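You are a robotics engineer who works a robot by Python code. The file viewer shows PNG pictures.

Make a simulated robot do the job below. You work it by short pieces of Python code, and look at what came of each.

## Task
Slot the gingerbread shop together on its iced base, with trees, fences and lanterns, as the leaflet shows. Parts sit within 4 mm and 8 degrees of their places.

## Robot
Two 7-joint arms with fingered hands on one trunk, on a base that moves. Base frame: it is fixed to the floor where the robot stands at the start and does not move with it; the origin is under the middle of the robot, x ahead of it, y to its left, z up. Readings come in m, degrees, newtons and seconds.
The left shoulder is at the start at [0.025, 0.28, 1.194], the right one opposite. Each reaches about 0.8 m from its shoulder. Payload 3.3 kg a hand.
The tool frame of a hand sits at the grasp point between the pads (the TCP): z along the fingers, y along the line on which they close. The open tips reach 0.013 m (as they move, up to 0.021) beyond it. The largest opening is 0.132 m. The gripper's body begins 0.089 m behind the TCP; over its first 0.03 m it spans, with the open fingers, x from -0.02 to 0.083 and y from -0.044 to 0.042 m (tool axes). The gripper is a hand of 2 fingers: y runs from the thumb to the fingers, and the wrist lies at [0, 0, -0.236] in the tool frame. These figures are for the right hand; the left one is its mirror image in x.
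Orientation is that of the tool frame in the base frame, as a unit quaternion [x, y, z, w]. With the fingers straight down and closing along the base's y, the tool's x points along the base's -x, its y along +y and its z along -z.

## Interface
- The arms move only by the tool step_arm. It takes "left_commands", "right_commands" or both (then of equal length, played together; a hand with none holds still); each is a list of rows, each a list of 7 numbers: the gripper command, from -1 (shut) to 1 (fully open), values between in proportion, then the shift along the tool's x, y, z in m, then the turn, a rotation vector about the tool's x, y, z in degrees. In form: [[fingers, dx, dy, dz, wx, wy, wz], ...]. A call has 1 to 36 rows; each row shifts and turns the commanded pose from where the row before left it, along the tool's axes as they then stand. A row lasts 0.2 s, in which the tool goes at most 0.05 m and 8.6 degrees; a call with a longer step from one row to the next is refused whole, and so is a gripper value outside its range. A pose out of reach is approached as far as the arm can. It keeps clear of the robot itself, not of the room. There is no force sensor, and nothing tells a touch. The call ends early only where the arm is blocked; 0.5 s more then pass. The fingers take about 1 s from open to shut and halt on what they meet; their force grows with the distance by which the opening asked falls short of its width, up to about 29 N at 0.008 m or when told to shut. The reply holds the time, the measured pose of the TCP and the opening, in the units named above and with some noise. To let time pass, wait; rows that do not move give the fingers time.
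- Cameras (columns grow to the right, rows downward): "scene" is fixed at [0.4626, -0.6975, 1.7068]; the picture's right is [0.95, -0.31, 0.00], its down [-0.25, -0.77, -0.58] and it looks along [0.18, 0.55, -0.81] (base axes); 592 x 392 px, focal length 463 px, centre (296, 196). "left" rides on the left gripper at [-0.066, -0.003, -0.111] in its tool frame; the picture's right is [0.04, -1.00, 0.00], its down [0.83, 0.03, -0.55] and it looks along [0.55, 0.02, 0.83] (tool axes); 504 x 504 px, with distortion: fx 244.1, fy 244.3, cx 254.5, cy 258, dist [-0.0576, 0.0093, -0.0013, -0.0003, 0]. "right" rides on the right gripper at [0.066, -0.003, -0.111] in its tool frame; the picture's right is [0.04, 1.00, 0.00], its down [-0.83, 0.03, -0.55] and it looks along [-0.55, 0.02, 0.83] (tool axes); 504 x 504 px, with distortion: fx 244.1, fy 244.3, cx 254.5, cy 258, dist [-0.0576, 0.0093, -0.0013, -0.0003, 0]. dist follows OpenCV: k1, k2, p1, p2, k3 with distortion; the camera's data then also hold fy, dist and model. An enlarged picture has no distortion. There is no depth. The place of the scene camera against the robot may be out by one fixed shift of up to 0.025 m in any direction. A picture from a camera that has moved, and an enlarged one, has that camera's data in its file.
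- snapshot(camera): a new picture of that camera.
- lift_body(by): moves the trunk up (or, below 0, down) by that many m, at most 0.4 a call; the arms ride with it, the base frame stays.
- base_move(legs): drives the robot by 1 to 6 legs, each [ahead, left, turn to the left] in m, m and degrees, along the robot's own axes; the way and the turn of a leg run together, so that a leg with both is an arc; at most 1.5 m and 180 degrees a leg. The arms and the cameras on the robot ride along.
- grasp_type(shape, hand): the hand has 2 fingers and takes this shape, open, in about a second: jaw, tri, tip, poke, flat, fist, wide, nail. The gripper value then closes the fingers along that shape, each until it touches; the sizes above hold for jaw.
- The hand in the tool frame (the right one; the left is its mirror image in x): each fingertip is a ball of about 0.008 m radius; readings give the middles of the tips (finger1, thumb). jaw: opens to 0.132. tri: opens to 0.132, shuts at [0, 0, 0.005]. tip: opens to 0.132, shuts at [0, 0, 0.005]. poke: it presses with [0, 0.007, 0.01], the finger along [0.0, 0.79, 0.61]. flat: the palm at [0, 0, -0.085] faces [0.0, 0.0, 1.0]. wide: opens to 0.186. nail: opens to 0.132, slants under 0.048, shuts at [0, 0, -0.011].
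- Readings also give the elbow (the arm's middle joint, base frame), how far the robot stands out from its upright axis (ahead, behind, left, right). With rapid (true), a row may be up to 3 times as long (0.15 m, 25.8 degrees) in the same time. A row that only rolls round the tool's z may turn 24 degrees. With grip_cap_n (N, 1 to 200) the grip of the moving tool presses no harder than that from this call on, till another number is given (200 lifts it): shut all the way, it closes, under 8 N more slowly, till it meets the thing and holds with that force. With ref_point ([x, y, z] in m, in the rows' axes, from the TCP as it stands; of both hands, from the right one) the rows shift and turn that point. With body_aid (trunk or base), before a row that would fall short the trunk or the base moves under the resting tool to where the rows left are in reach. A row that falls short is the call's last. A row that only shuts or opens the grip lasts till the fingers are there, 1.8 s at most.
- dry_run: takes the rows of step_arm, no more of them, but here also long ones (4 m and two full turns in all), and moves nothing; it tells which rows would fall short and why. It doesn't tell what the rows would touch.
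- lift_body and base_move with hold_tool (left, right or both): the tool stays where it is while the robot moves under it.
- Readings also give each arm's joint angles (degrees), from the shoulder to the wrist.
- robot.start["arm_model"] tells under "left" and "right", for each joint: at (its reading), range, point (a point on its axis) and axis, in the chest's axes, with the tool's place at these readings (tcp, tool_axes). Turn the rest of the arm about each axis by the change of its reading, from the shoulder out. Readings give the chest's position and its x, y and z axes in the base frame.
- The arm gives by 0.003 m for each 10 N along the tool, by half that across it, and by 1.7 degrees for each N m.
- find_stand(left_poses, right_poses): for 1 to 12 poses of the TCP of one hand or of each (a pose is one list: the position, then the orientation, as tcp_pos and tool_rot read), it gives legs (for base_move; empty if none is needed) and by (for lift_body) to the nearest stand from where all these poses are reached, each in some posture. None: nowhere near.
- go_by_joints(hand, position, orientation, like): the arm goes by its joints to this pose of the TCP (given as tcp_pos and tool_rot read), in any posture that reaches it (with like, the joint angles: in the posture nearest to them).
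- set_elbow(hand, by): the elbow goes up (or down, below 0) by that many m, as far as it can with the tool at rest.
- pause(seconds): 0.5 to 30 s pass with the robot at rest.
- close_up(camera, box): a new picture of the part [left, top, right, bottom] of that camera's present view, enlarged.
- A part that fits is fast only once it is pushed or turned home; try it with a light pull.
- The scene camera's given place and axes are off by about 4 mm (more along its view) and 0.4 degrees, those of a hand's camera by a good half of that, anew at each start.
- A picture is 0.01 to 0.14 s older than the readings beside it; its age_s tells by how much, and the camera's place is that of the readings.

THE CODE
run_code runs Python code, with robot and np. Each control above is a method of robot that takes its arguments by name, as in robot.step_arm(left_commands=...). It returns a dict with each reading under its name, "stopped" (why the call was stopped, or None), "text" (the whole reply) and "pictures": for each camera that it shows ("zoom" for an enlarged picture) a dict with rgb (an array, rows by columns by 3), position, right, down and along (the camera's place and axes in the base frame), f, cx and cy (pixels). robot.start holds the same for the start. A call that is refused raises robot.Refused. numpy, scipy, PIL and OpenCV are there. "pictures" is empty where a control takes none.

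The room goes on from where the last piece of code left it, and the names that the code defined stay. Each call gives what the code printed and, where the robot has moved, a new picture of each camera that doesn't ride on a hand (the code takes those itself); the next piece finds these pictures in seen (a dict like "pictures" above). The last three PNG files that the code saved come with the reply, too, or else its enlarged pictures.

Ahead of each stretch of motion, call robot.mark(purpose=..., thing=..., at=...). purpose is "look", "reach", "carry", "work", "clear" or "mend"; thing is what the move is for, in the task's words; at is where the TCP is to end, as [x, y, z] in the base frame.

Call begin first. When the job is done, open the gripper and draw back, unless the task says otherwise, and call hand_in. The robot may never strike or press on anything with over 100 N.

Request:
begin()

```text
The code runs in /workdir/runs/start0.
time: 0.0
left_tcp_pos: [0.3443, 0.4337, 1.0384]
left_tool_rot: [0.0, 1.0, 0.0, 0.0]
left_finger_gap: 0.1318
left_shape: jaw
left_fingertips: [[-0.0001, 0.0746, 0.0052], [-0.0001, -0.0748, 0.0046]]
left_joint angles: [134.8, -12.2, 112.5, 108.1, 64.6, 36.3, -95.6]
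left_elbow: [0.2421, 0.2456, 1.3863]
right_tcp_pos: [0.3182, -0.3217, 1.0604]
right_tool_rot: [0.0, 1.0, 0.0, -0.001]
right_finger_gap: 0.1318
right_shape: jaw
right_fingertips: [[-0.0005, 0.0744, 0.005], [-0.0003, -0.074, 0.0051]]
right_joint angles: [143.7, 46.5, -117.5, 121.2, -83.7, 35.4, 68.0]
right_elbow: [0.1708, -0.4736, 1.3599]
trunk travel left (down, up): [-0.475, 0.286]
robot x, y, heading: [0.0011, -0.0013, -0.0]
stands out: [0.436, 0.28, 0.516, 0.545]
chest position: [0.0094, 0.0004, 1.1925]
chest axes: [[0.9996, 0.0, -0.0292], [0.0, 1.0, 0.0004], [0.0292, -0.0004, 0.9996]]
at 0 s; pictures: scene
```

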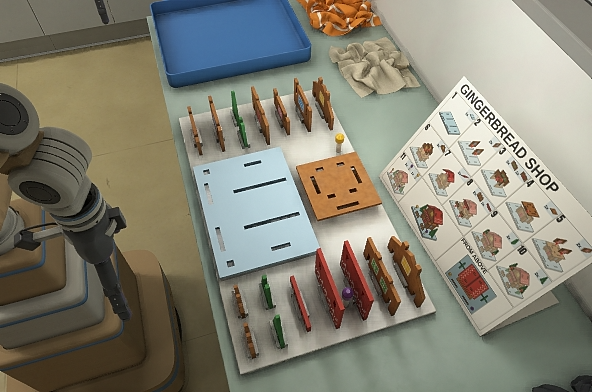

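```python
from PIL import Image
import cv2, json
print(robot.start.keys())
sc=robot.start['pictures']['scene']
print({k:v for k,v in sc.items() if k!='rgb'})
print(robot.start['arm_model'])
def cu(cam,box,name):
    r=robot.close_up(camera=cam,box=box)
    p=r['pictures']['zoom']
    Image.fromarray(p['rgb']).save(name)
    print(name,p['rgb'].shape,{k:v for k,v in p.items() if k!='rgb'})
    return p
z1=cu('scene',[375,70,592,340],'z1.png')
z2=cu('scene',[170,60,400,240],'z2.png')
z3=cu('scene',[200,210,450,385],'z3.png')
```

```text
dict_keys(['stopped', 'text', 'time', 'left_tcp_pos', 'left_tool_rot', 'left_finger_gap', 'left_shape', 'left_fingertips', 'left_joint angles', 'left_elbow', 'right_tcp_pos', 'right_tool_rot', 'right_finger_gap', 'right_shape', 'right_fingertips', 'right_joint angles', 'right_elbow', 'trunk travel left (down, up)', 'robot x, y, heading', 'stands out', 'chest position', 'chest axes', 'pictures', 'arm_model'])
{'position': array([ 0.4626, -0.6975,  1.7068]), 'right': array([ 0.9511, -0.3088,  0.    ]), 'down': array([-0.2512, -0.7738, -0.5815]), 'along': array([ 0.1796,  0.5531, -0.8136]), 'f': 462.7, 'cx': 296.0, 'cy': 196.0, 'age_s': 0.106}
{'left': {'at': [134.83, -12.22, 112.5, 108.07, 64.65, 36.26, -95.63], 'range': [[-66.0, 170.0], [-23.0, 147.0], [-147.0, 147.0], [2.0, 144.0], [-84.0, 84.0], [-115.0, 115.0], [-172.0, 172.0]], 'point': [[0.016, 0.2146, 0.0008], [0.016, 0.2807, 0.0008], [0.0764, 0.2622, 0.0612], [0.2288, 0.2447, 0.1983], [0.2855, 0.4299, 0.1484], [0.329, 0.4339, 0.0926], [0.3307, 0.4339, 0.0376]], 'axis': [[0.0, -1.0, 0.0004], [-0.7073, 0.0003, 0.7069], [-0.6909, 0.2114, -0.6914], [-0.5962, 0.3744, 0.7102], [-0.7836, -0.079, -0.6162], [-0.0976, 0.9952, -0.0036], [-0.0312, 0.0005, 0.9995]], 'slides': [False, False, False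, False, False, False, False], 'tcp': [0.3363, 0.4338, -0.1436], 'tool_axes': [[-0.9995, 0.0005, -0.0312], [0.0006, 1.0, -0.0005], [0.0312, -0.0005, -0.9995]]}, 'right': {'at': [143.67, 46.54, -117.54, 121.17, -83.72, 35.43, 67.99], 'range': [[-66.0, 170.0], [-23.0, 147.0], [-147.0, 147.0], [2.0, 144.0], [-84.0, 84.0], [-115.0, 115.0], [-172.0, 172.0]], 'point': [[0.016, -0.2137, 0.001], [0.016, -0.2798, 0.001], [0.0515, -0.3431, 0.0495], [0.1555, -0.4738, 0.1698], [0.2623, -0.3047, 0.1717], [0.3021, -0.3201, 0.1153], [0.3039, -0.3202, 0.0603]], 'axis': [[0.0, -1.0, 0.0004], [0.8075, -0.0002, -0.5898], [0.4057, -0.7256, 0.5558], [-0.5181, 0.3184, 0.7939], [0.7369, -0.3051, 0.6033], [0.3749, 0.927, 0.0108], [0.0312, -0.001, -0.9995]], 'slides': [False, False, False, False, False, False, False], 'tcp': [0.3095, -0.3204, -0.1209], 'tool_axes': [[-0.9995, 0.0003, -0.0312], [0.0003, 1.0, -0.001], [0.0312, -0.001, -0.9995]]}}
z1.png (392, 592, 3) {'position': array([ 0.4626, -0.6975,  1.7068]), 'right': array([ 0.9511, -0.3088,  0.    ]), 'down': array([-0.2512, -0.7738, -0.5815]), 'along': array([ 0.1796,  0.5531, -0.8136]), 'f': 671.7, 'cx': 162.3, 'cy': 182.9, 'age_s': 0.106}
z2.png (392, 592, 3) {'position': array([ 0.4626, -0.6975,  1.7068]), 'right': array([ 0.9511, -0.3088,  0.    ]), 'down': array([-0.2512, -0.7738, -0.5815]), 'along': array([ 0.1796,  0.5531, -0.8136]), 'f': 1007.6, 'cx': 320.0, 'cy': 296.2, 'age_s': 0.106}
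z3.png (392, 592, 3) {'position': array([ 0.4626, -0.6975,  1.7068]), 'right': array([ 0.9511, -0.3088,  0.    ]), 'down': array([-0.2512, -0.7738, -0.5815]), 'along': array([ 0.1796,  0.5531, -0.8136]), 'f': 1036.4, 'cx': 231.0, 'cy': -31.4, 'age_s': 0.106}
at 0 s; pictures: z1.png, z2.png, z3.png
```

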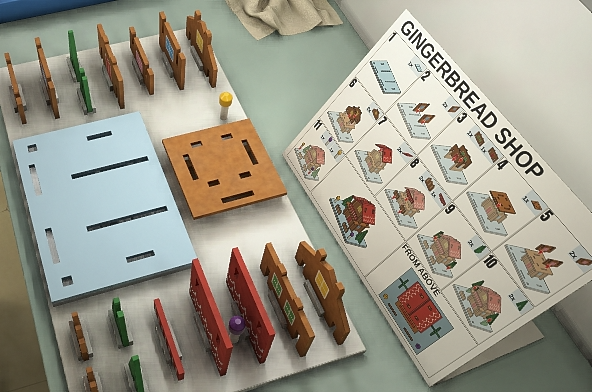

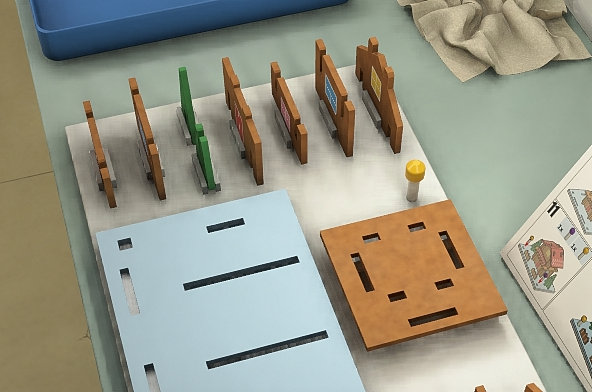

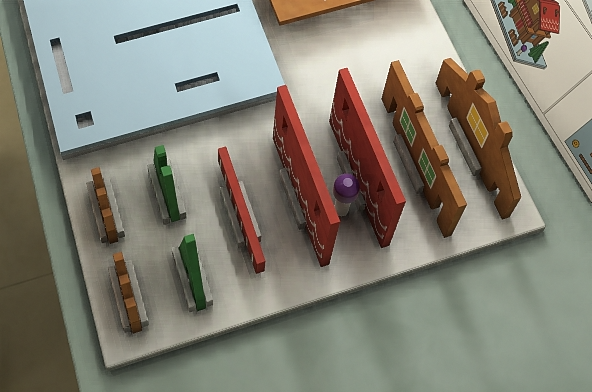

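```python
def mosaic(cam,x0,y0,x1,y1,S=6,w=98,h=65):
    base=robot.snapshot(camera=cam)['pictures'][cam]
    f0,cx0,cy0=base['f'],base['cx'],base['cy']
    W=int((x1-x0)*S);H=int((y1-y0)*S)
    acc=np.zeros((H,W,3));wt=np.zeros((H,W))
    xs=np.arange(x0,x1,w-8);ys=np.arange(y0,y1,h-8)
    uu,vv=np.meshgrid((np.arange(W)+.5)/S+x0,(np.arange(H)+.5)/S+y0)
    for y in ys:
        for x in xs:
            xx=min(x,592-w);yy=min(y,392-h)
            p=robot.close_up(camera=cam,box=[int(xx),int(yy),int(xx+w),int(yy+h)])['pictures']['zoom']
            k=p['f']/f0
            mx=((uu-cx0)*k+p['cx']-.5).astype(np.float32);my=((vv-cy0)*k+p['cy']-.5).astype(np.float32)
            im=cv2.remap(p['rgb'],mx,my,cv2.INTER_LINEAR)
            hh,ww=p['rgb'].shape[:2]
            m=((mx>=0)&(mx<=ww-1)&(my>=0)&(my<=hh-1)).astype(float)
            acc+=im*m[...,None];wt+=m
    return (acc/np.maximum(wt,1e-6)[...,None]).astype(np.uint8)
import time
t=time.time()
ML=mosaic('scene',375,70,592,340)
print(time.time()-t,ML.shape)
Image.fromarray(ML).save('ml.png')
```

```text
11.225451231002808 (1620, 1302, 3)
at 0 s; pictures: ml.png
```

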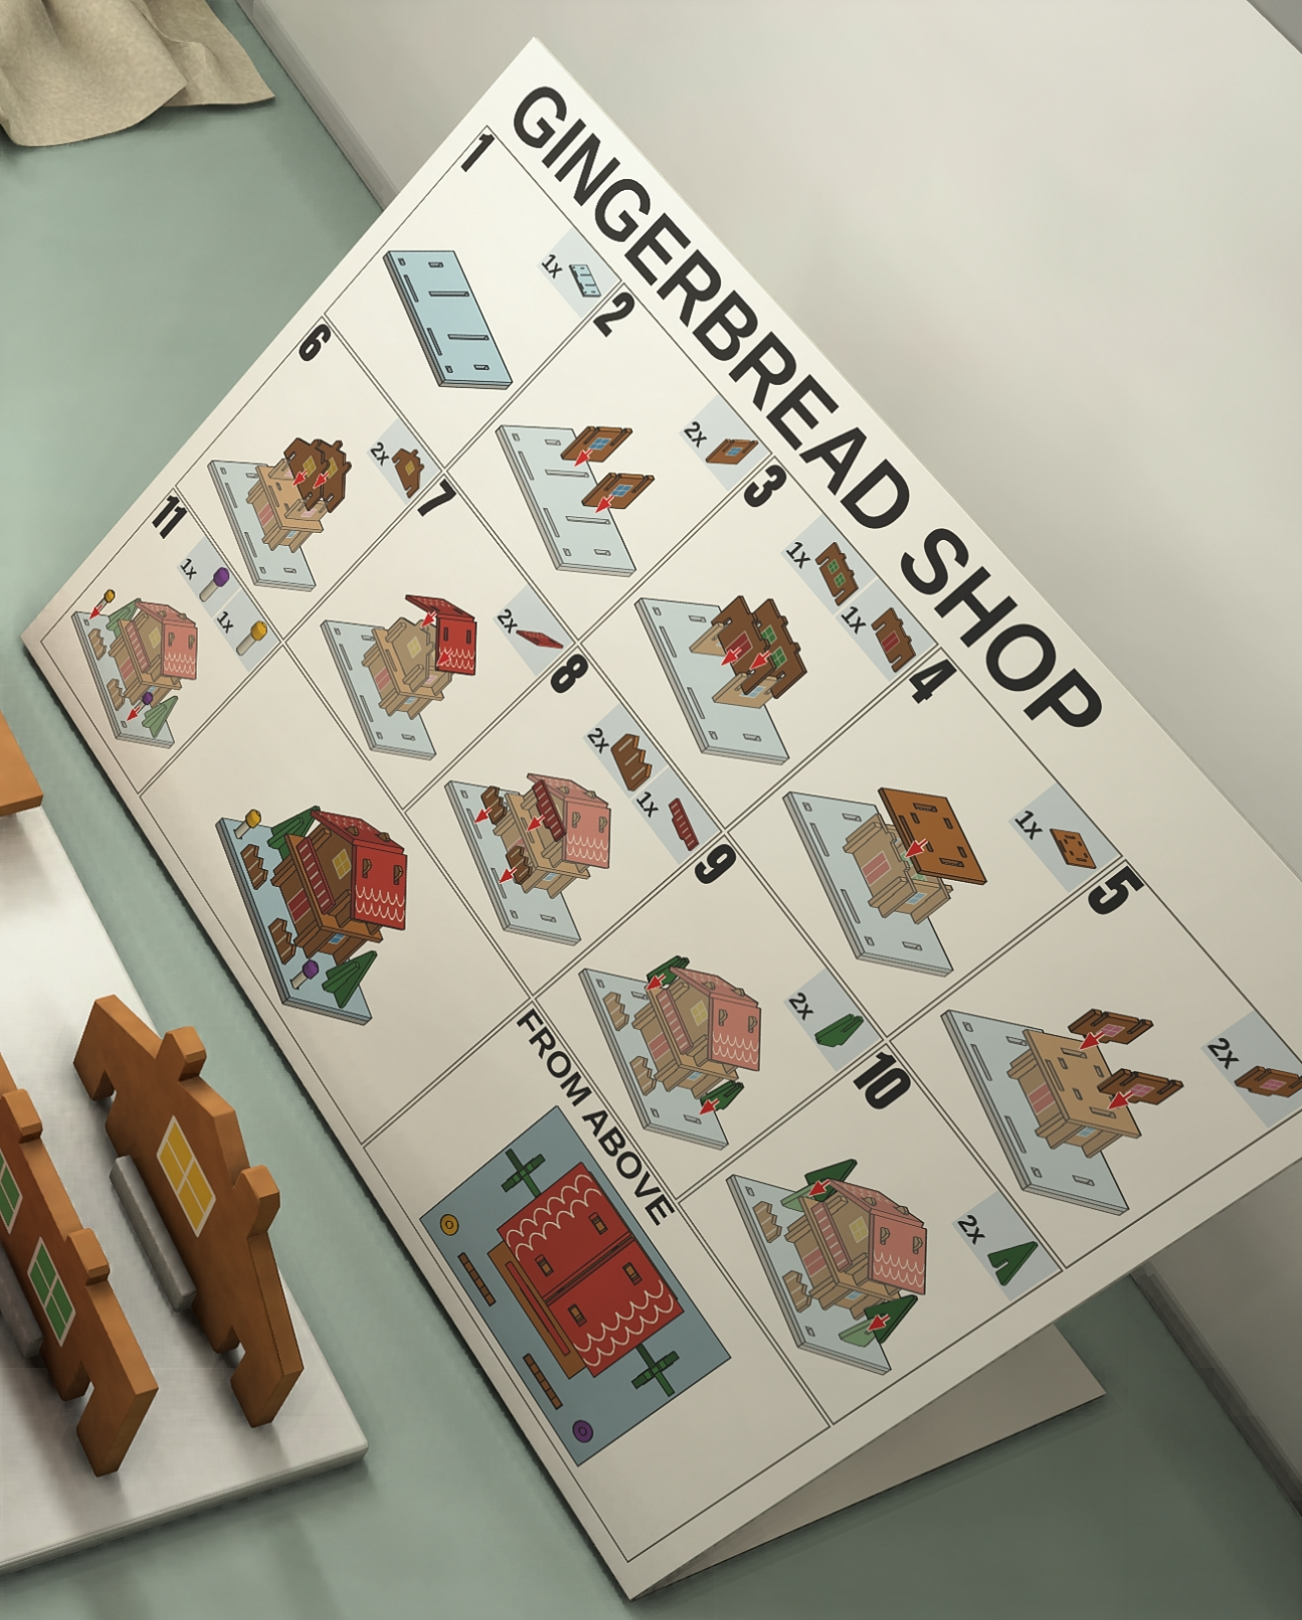

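```python
src=np.float32([[487,125],[1300,1120],[628,1560],[42,642]])
# estimate the top-right via lines
def line(a,b): return np.cross([*a,1],[*b,1])
tr=np.cross(line((487,125),(1127,860)),line((628,1560),(1300,1120)));tr=tr[:2]/tr[2]
src=np.float32([[487,125],tr,[628,1560],[42,642]])
W,H=2500,1650
Hm=cv2.getPerspectiveTransform(src,np.float32([[0,0],[W,0],[W,H],[0,H]]))
R=cv2.warpPerspective(ML,Hm,(W,H),flags=cv2.INTER_CUBIC)
Image.fromarray(R[:,:1500]).save('l1.png');Image.fromarray(R[:,1000:]).save('l2.png')
MP=mosaic('scene',170,65,445,385)
Image.fromarray(MP).save('mp.png')
```

```text
at 0 s; pictures: l1.png, l2.png, mp.png
```

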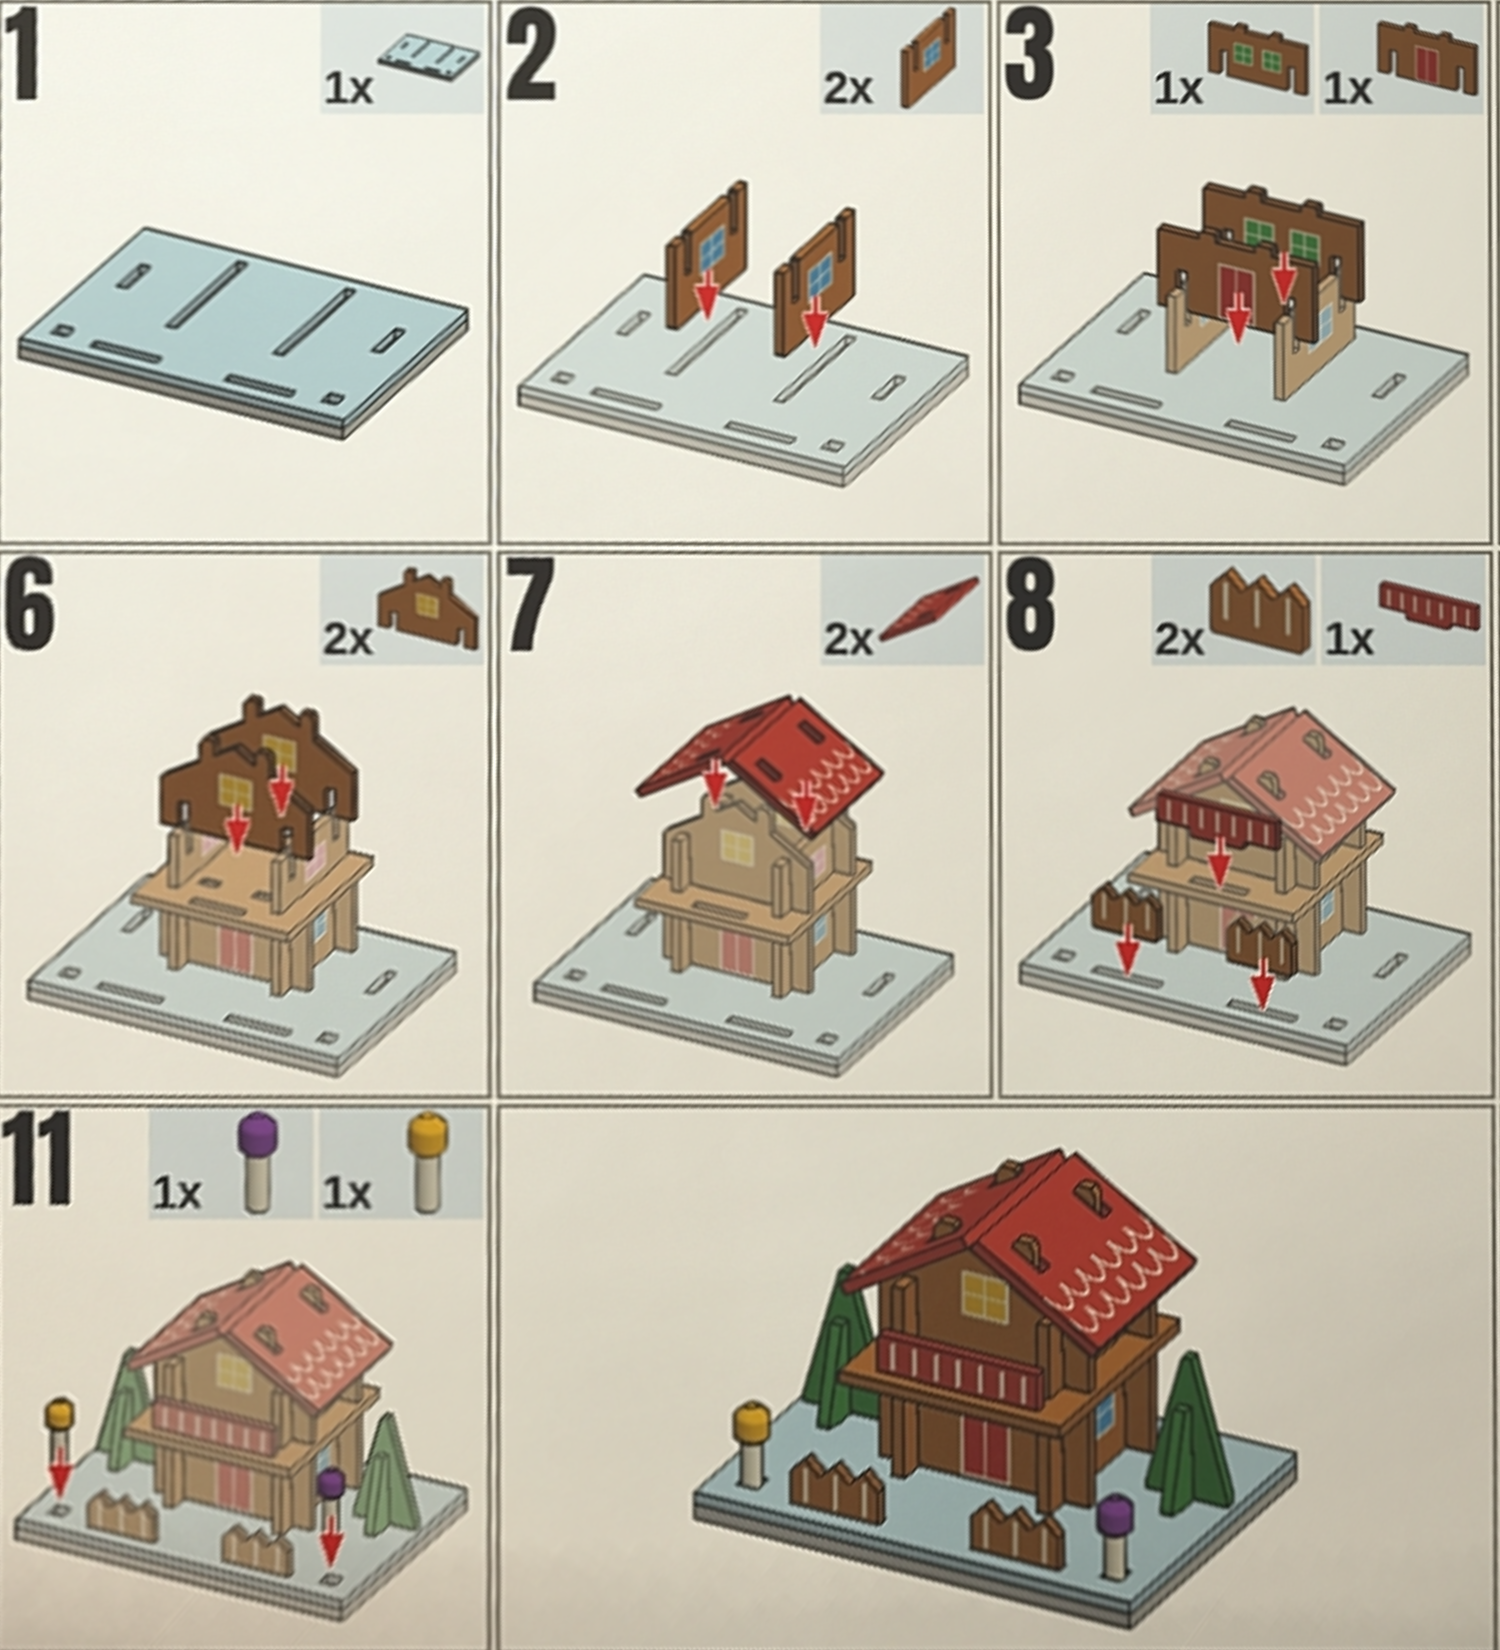

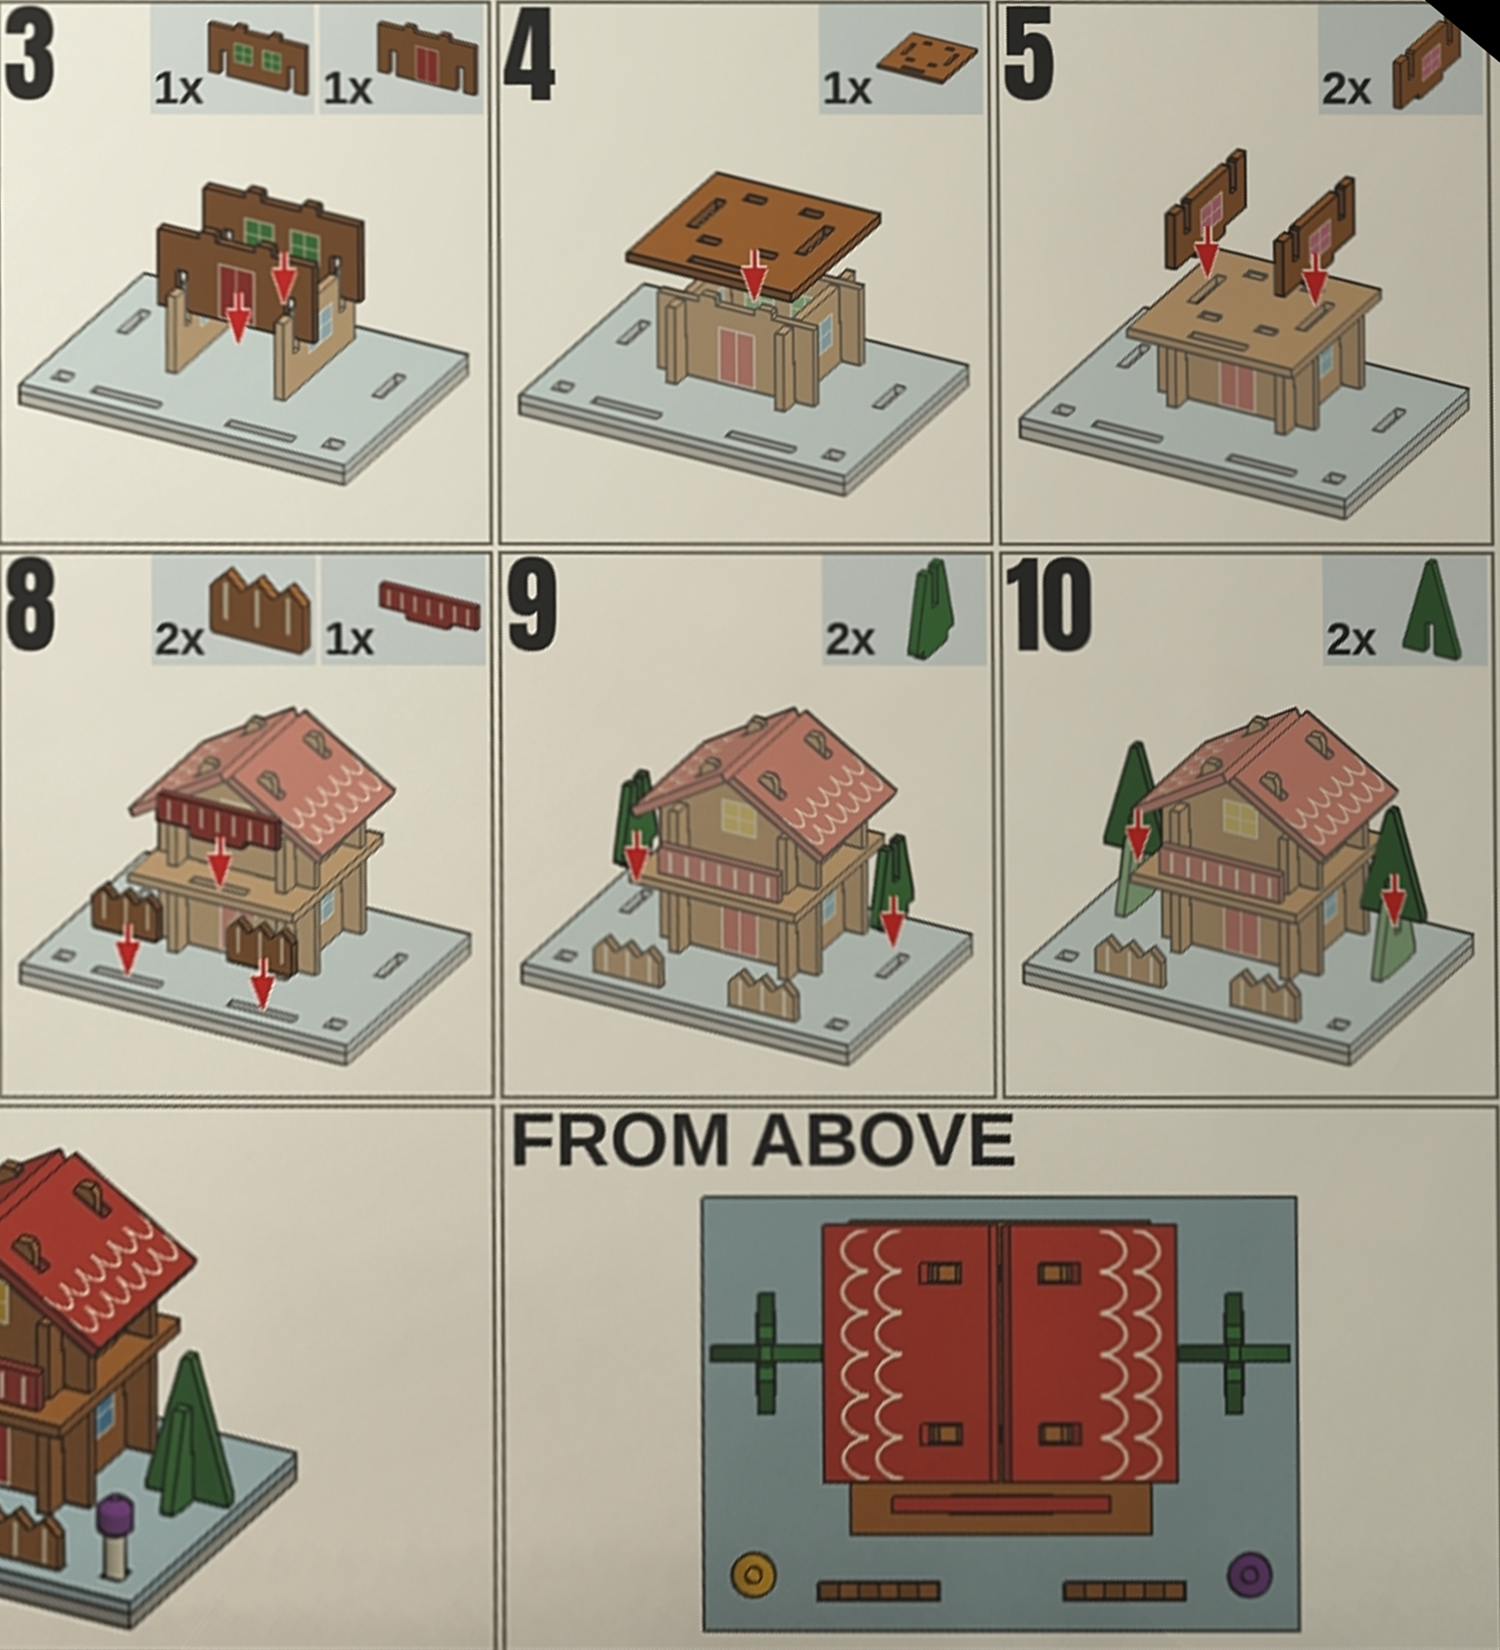

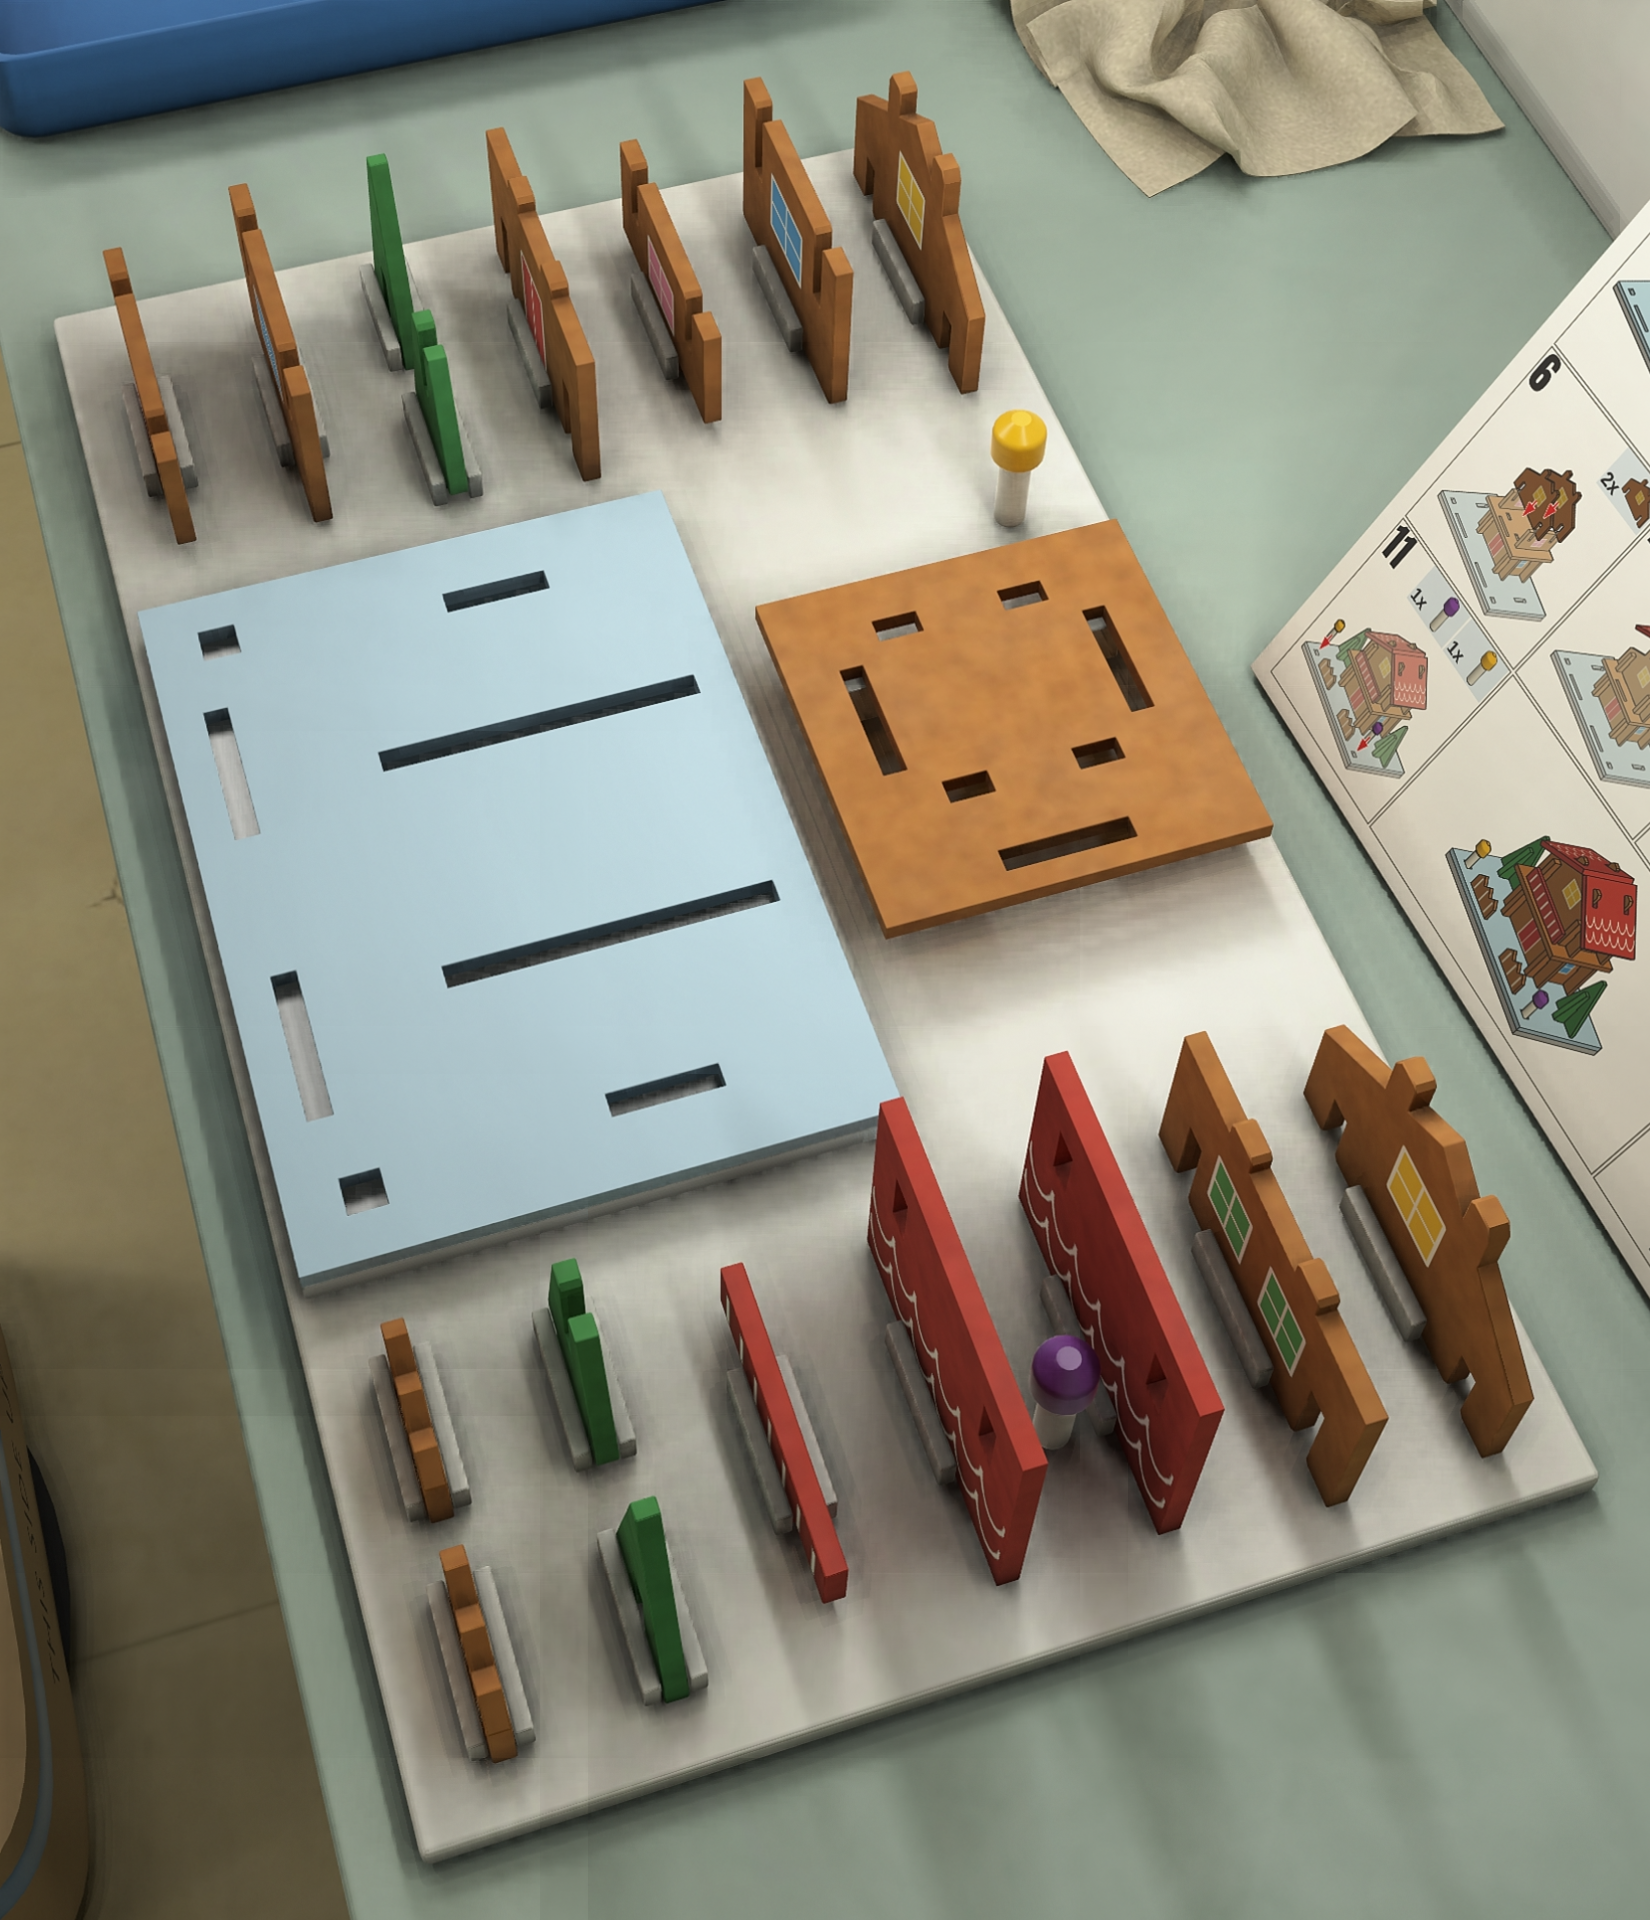

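```python
L0=robot.snapshot(camera='left')['pictures']['left'];R0=robot.snapshot(camera='right')['pictures']['right']
for p in (L0,R0): print({k:v for k,v in p.items() if k!='rgb'})
Image.fromarray(np.hstack([L0['rgb'],R0['rgb']])).resize((2016,1008),Image.LANCZOS).save('h.png')
```

```text
{'position': array([0.4116, 0.4297, 1.149 ]), 'right': array([-4.050e-02, -9.991e-01, -4.000e-04]), 'down': array([-0.8313,  0.0335,  0.5549]), 'along': array([-0.5544,  0.0228, -0.8319]), 'f': 244.1, 'cx': 254.5, 'cy': 258.0, 'fy': 244.3, 'dist': array([-0.0576,  0.0093, -0.0013, -0.0003,  0.    ]), 'model': 'radial', 'age_s': 0.105}
{'position': array([ 0.2525, -0.3226,  1.1719]), 'right': array([-4.130e-02,  9.992e-01,  6.000e-04]), 'down': array([0.833 , 0.034 , 0.5523]), 'along': array([ 0.5518,  0.0233, -0.8337]), 'f': 244.1, 'cx': 254.5, 'cy': 258.0, 'fy': 244.3, 'dist': array([-0.0576,  0.0093, -0.0013, -0.0003,  0.    ]), 'model': 'radial', 'age_s': 0.08}
at 0 s; pictures: none, as the robot has not moved
```

View /workdir/runs/start0/h.png

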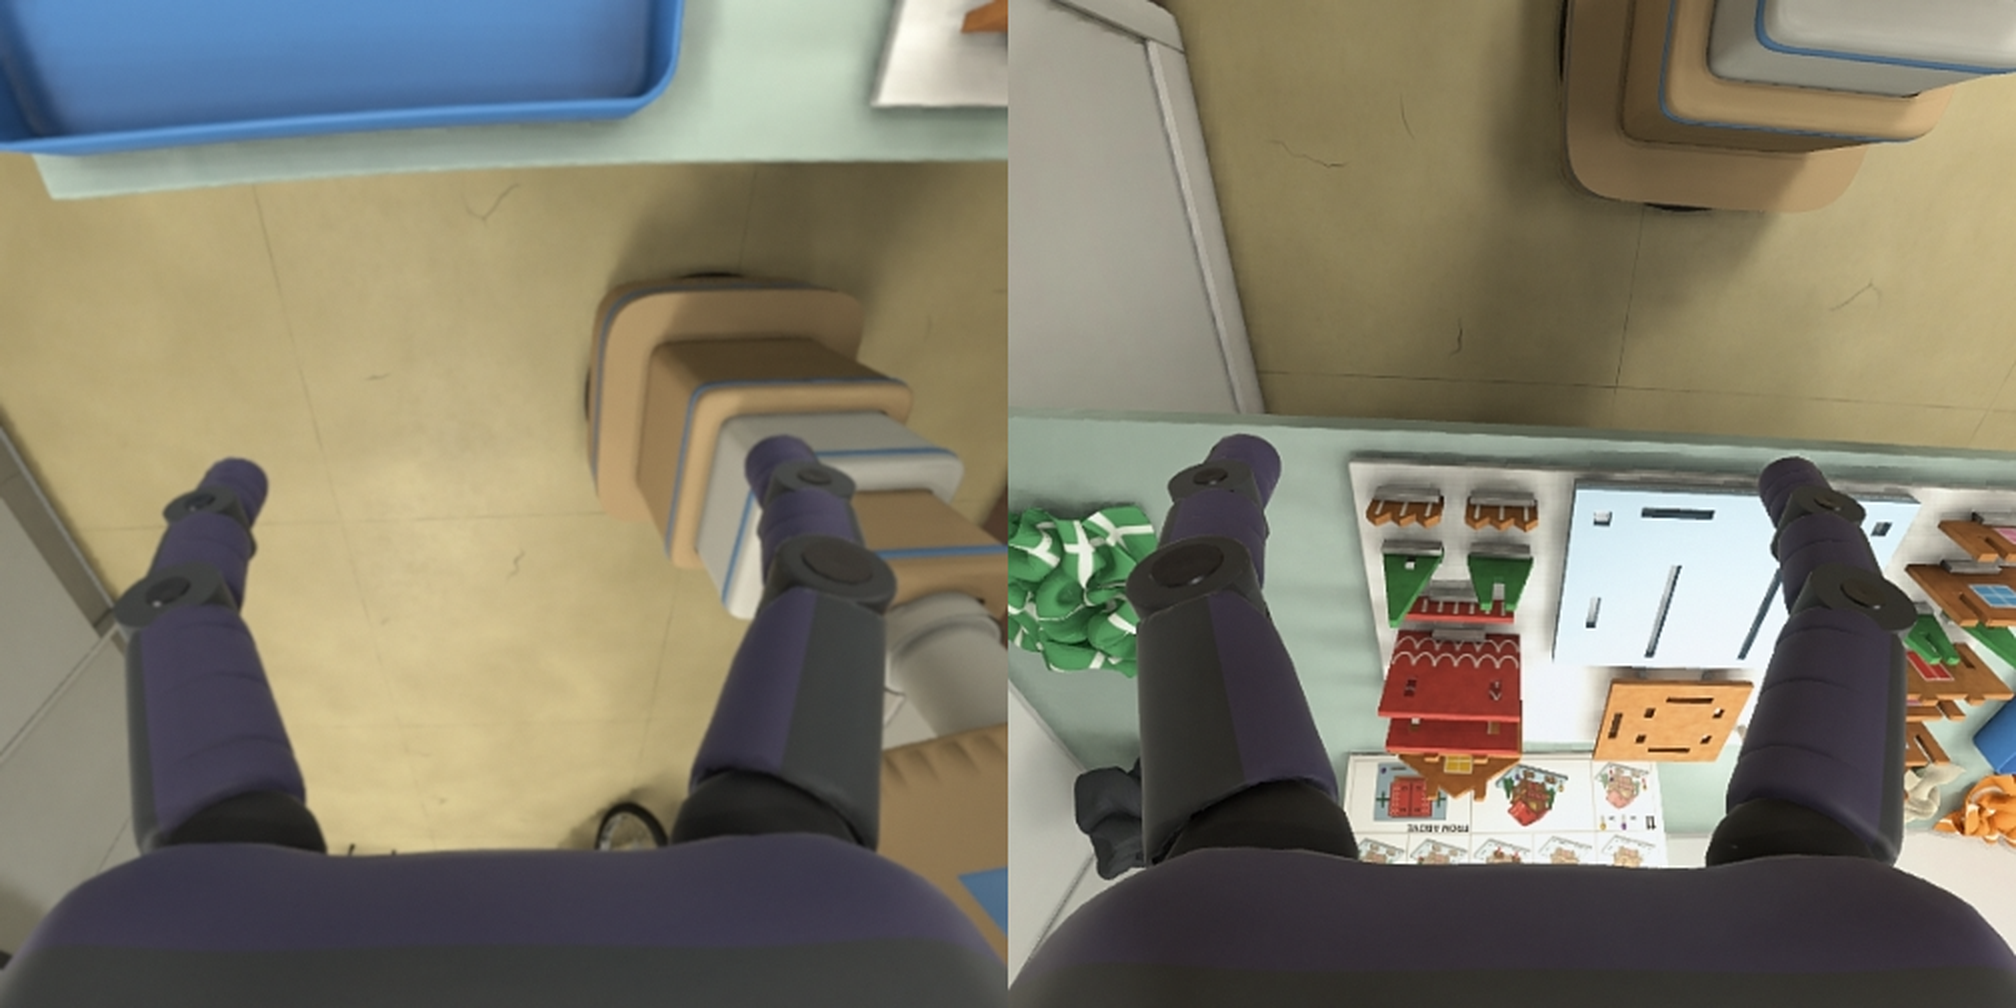

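```python
lib=r'''
import numpy as np, cv2, pickle
from PIL import Image
from scipy.spatial.transform import Rotation as Rot
from scipy.optimize import least_squares
def camR(p):
    M=np.array([p['right'],p['down'],p['along']],float)
    U,_,Vt=np.linalg.svd(M);return U@Vt
def proj(p,X):
    X=np.atleast_2d(np.asarray(X,float));c=(X-p['position'])@camR(p).T
    x=c[:,0]/c[:,2];y=c[:,1]/c[:,2]
    if 'dist' in p and p['dist'] is not None:
        k1,k2,p1,p2,k3=p['dist'];r2=x*x+y*y;g=1+k1*r2+k2*r2*r2
        x,y=x*g+2*p1*x*y+p2*(r2+2*x*x),y*g+p1*(r2+2*y*y)+2*p2*x*y
    return np.c_[x*p['f']+p['cx'],y*p.get('fy',p['f'])+p['cy']]
def ray(p,uv):
    d=np.array([(uv[0]-p['cx'])/p['f'],(uv[1]-p['cy'])/p.get('fy',p['f']),1.])
    if 'dist' in p and p['dist'] is not None:
        q=cv2.undistortPoints(np.array([[d[:2]]]),np.eye(3),np.array(p['dist']))[0,0];d=np.array([*q,1.])
    d=camR(p).T@d;return d/np.linalg.norm(d)
def hit(p,uv,v,ax=2):
    d=ray(p,uv);return p['position']+d*(v-p['position'][ax])/d[ax]
def hitpl(p,uv,p0,n):
    d=ray(p,uv);return p['position']+d*((np.array(p0)-p['position'])@n)/(d@n)
def tri(obs):
    A=np.zeros((3,3));b=np.zeros(3)
    for p,uv in obs:
        d=ray(p,uv);M=np.eye(3)-np.outer(d,d);A+=M;b+=M@p['position']
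    X=np.linalg.solve(A,b)
    return X,[np.linalg.norm(np.cross(X-p['position'],ray(p,uv))) for p,uv in obs]
'''
open('lib.py','w').write(lib);exec(lib)
r=robot.close_up(camera='right',box=[160,220,280,340]);p=r['pictures']['zoom']
print(p['rgb'].shape,{k:v for k,v in p.items() if k!='rgb'})
r=robot.close_up(camera='right',box=[280,220,364,304]);p2=r['pictures']['zoom']
print(p2['rgb'].shape,{k:v for k,v in p2.items() if k!='rgb'})
Image.fromarray(np.hstack([p['rgb'],p2['rgb']])).save('t.png')
```

```text
(504, 504, 3) {'position': array([ 0.2525, -0.3226,  1.1719]), 'right': array([-4.130e-02,  9.992e-01,  6.000e-04]), 'down': array([0.833 , 0.034 , 0.5523]), 'along': array([ 0.5518,  0.0233, -0.8337]), 'f': 1010.7, 'cx': 397.3, 'cy': 158.5, 'age_s': 0.08}
(504, 504, 3) {'position': array([ 0.2525, -0.3226,  1.1719]), 'right': array([-4.130e-02,  9.992e-01,  6.000e-04]), 'down': array([0.833 , 0.034 , 0.5523]), 'along': array([ 0.5518,  0.0233, -0.8337]), 'f': 1436.6, 'cx': -150.1, 'cy': 227.5, 'age_s': 0.08}
at 0 s; pictures: t.png
```

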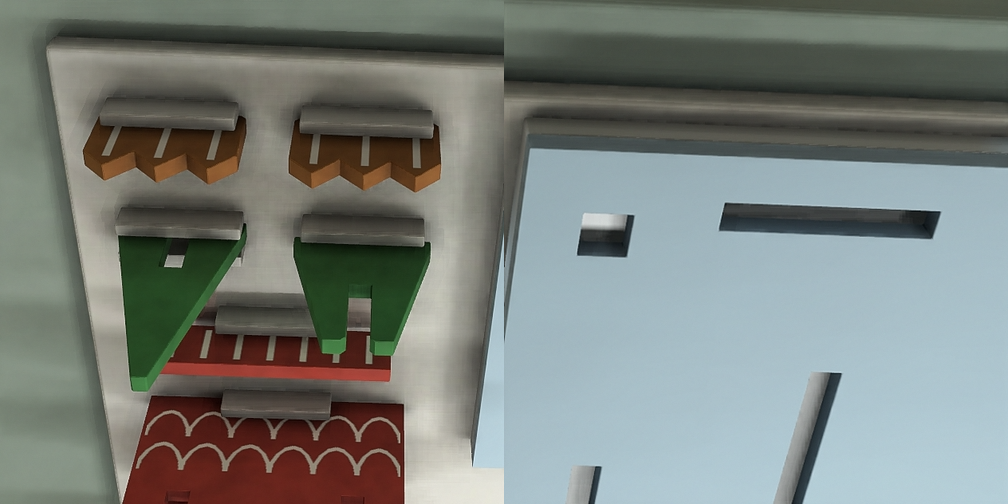

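```python
lib2=r'''
PICS={}
def vmos(cam,box,S=6,name=None):
    base=robot.snapshot(camera=cam)['pictures'][cam]
    Hh,Ww=base['rgb'].shape[:2]
    x0,y0,x1,y1=box
    w=int(Ww/S);h=int(Hh/S)
    F=base['f']*S
    cs=np.array([[x0,y0],[x1,y0],[x0,y1],[x1,y1]],float)
    n=np.array([camR(base)@ray(base,c) for c in cs]);n=n[:,:2]/n[:,2:]
    lo=n.min(0)*F;hi=n.max(0)*F
    W,H=(hi-lo).astype(int)
    out={k:base[k] for k in('position','right','down','along')};out.update(f=F,cx=-lo[0],cy=-lo[1])
    acc=np.zeros((H,W,3),np.float32);wt=np.zeros((H,W),np.float32)
    nx=max(1,int(np.ceil((x1-x0-w)/(w*.9)))+1);ny=max(1,int(np.ceil((y1-y0-h)/(h*.9)))+1)
    for y in np.linspace(y0,max(y0,y1-h),ny):
        for x in np.linspace(x0,max(x0,x1-w),nx):
            xx=int(max(0,min(x,Ww-w)));yy=int(max(0,min(y,Hh-h)))
            p=robot.close_up(camera=cam,box=[xx,yy,xx+w,yy+h])['pictures']['zoom']
            k=F/p['f']
            M=np.array([[k,0,k*(.5-p['cx'])+out['cx']-.5],[0,k,k*(.5-p['cy'])+out['cy']-.5]])
            hh,ww=p['rgb'].shape[:2]
            m=np.minimum.outer(np.minimum(np.arange(hh),np.arange(hh)[::-1]),np.minimum(np.arange(ww),np.arange(ww)[::-1])).astype(np.float32).clip(0,20)
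            m=cv2.warpAffine(m,M,(W,H))
            acc+=cv2.warpAffine(p['rgb'].astype(np.float32),M,(W,H),flags=cv2.INTER_CUBIC,borderMode=cv2.BORDER_REPLICATE)*m[...,None];wt+=m
    out['rgb']=(acc/np.maximum(wt,1e-6)[...,None]).clip(0,255).astype(np.uint8);out['cam']=cam
    if name: PICS[name]=out
    return out
def save(im,name):
    Image.fromarray(im).save(name)
'''
open('lib2.py','w').write(lib2);exec(lib2)
R0m=vmos('right',[165,220,504,400],5,'R0')
S0=dict(position=sc['position'],right=sc['right'],down=sc['down'],along=sc['along'],f=sc['f']*6,cx=(296-170)*6,cy=(196-65)*6,rgb=MP,cam='scene');PICS['S0']=S0
save(R0m['rgb'],'t.png');print(R0m['rgb'].shape)
```

```text
(965, 1803, 3)
at 0 s; pictures: t.png
```

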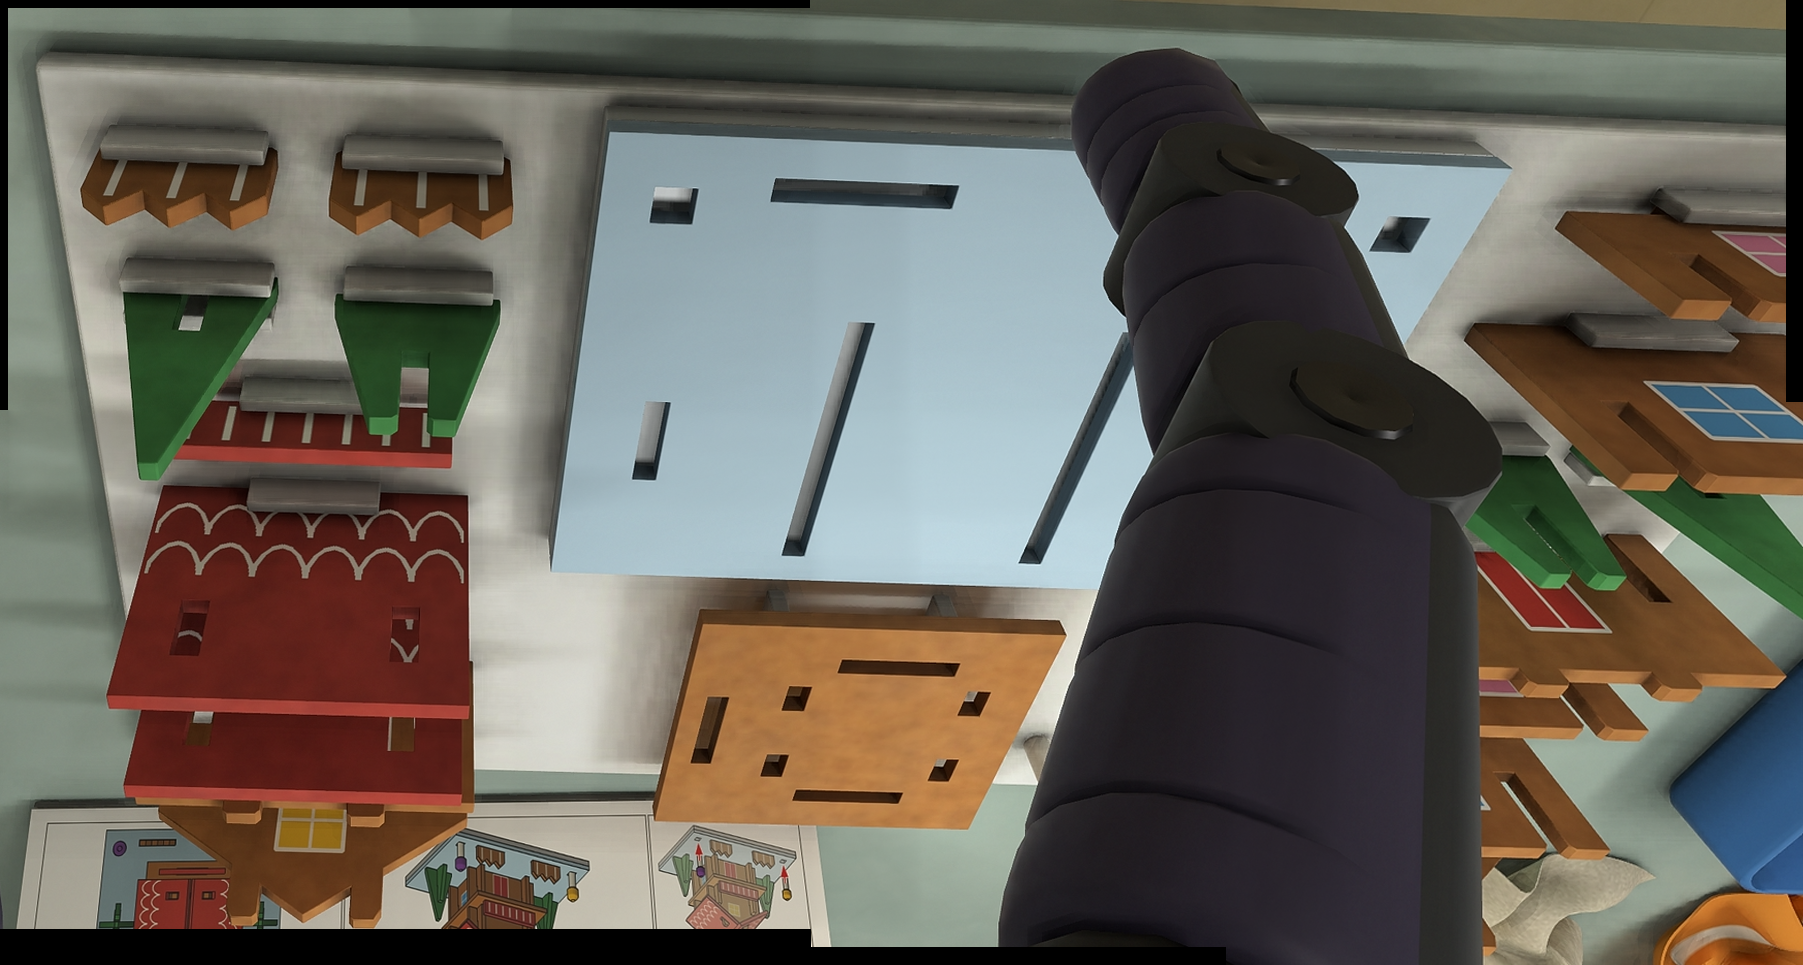

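```python
pairs={
'b_nr':((300,1279),(609,132)),'b_nl':((138,612),(1511,168)),
'lr1':((339,1179),(698,188)),'lr2':((381,1168),(694,224)),'lr3':((389,1204),(650,222)),'lr4':((346,1216),(653,186)),
'sr1':((442,968),(875,323)),'sr2':((773,880),(804,556)),'sr3':((780,900),(782,555)),'sr4':((447,988),(848,322)),
'sl2':((694,675),(1040,564)),'sl3':((700,692),(1018,563)),
'tr1':((605,1095),(671,402)),'tr2':((720,1064),(657,480)),'tr3':((726,1085),(632,479)),'tr4':((611,1117),(646,401)),
'fr1':((271,977),(959,185)),'fr2':((297,970),(953,209)),'fr3':((333,1114),(770,202)),'fr4':((306,1121),(774,178)),
'f1':((756,606),(1066,635)),'f2':((1116,519),(968,829)),'f3':((1273,826),(654,821)),'f4':((886,927),(698,624)),
'roof1':((880,1104),(468,706)),'roof2':((1024,1468),(107,695)),
'roofb1':((1045,1056),(461,795)),'roofb2':((1200,1415),(125,785)),
'tray':((424,1852),(40,62)),
}
for k,(a,b) in pairs.items():
    X,e=tri([(S0,a),(R0m,b)]);print(k,X.round(4),np.round(e[0]*2000,1))
```

```text
b_nr [ 0.4411 -0.2661  0.8512] 7.7
b_nl [0.4467 0.0351 0.8423] 20.3
lr1 [ 0.4618 -0.2342  0.8497] 10.2
lr2 [ 0.4768 -0.2332  0.8478] 9.6
lr3 [ 0.476  -0.2479  0.8487] 9.5
lr4 [ 0.4608 -0.2491  0.8509] 9.8
sr1 [ 0.5173 -0.162   0.846 ] 13.0
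sr2 [ 0.6448 -0.1597  0.8402] 14.0
sr3 [ 0.6444 -0.1689  0.8404] 13.8
sr4 [ 0.5167 -0.1717  0.847 ] 13.5
sl2 [ 0.6463 -0.0597  0.8399] 16.6
sl3 [ 0.6458 -0.069   0.8403] 17.0
tr1 [ 0.5589 -0.2281  0.8436] 11.0
tr2 [ 0.6018 -0.2273  0.8411] 11.0
tr3 [ 0.6009 -0.237   0.8421] 11.6
tr4 [ 0.5583 -0.2375  0.8442] 11.0
fr1 [ 0.4575 -0.1496  0.8498] 13.8
fr2 [ 0.4671 -0.1488  0.8489] 13.4
fr3 [ 0.4657 -0.2101  0.8508] 11.3
fr4 [ 0.456  -0.2108  0.8519] 11.6
f1 [ 0.6778 -0.0427  0.8504] 17.4
f2 [ 0.8317 -0.0416  0.8474] 16.6
f3 [ 0.8292 -0.1988  0.8477] 13.2
f4 [ 0.6743 -0.2004  0.8526] 15.3
roof1 [ 0.6336 -0.2997  0.9189] 10.5
roof2 [ 0.6337 -0.4257  0.9169] 7.3
roofb1 [ 0.6908 -0.2994  0.9176] 11.3
roofb2 [ 0.6906 -0.4261  0.9156] 7.2
tray [ 0.4363 -0.4484  0.824 ] 0.7
at 0 s; pictures: none, as the robot has not moved
```

```python
Sh=vmos('scene',[10,170,160,330],5,'Sh0')
im=Sh['rgb'].copy()
st=robot.start
def T_of(st,h):
    T=np.eye(4);T[:3,:3]=Rot.from_quat(st[h+'_tool_rot']).as_matrix();T[:3,3]=st[h+'_tcp_pos'];return T
T=T_of(st,'right')
for f in st['right_fingertips']:
    X=T[:3,:3]@np.array(f)+T[:3,3];uv=proj(Sh,X)[0];print(X,uv);cv2.circle(im,tuple(uv.astype(int)),4,(255,0,0),-1)
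uv=proj(Sh,R0['position'])[0];cv2.circle(im,tuple(uv.astype(int)),4,(0,255,0),-1)
save(im,'t.png')
```

```text
[ 0.31869    -0.2473      1.05539901] [582.40778082 334.52590786]
[ 0.3184898  -0.3957      1.05529941] [636.12739887 755.77925752]
at 0 s; pictures: t.png
```

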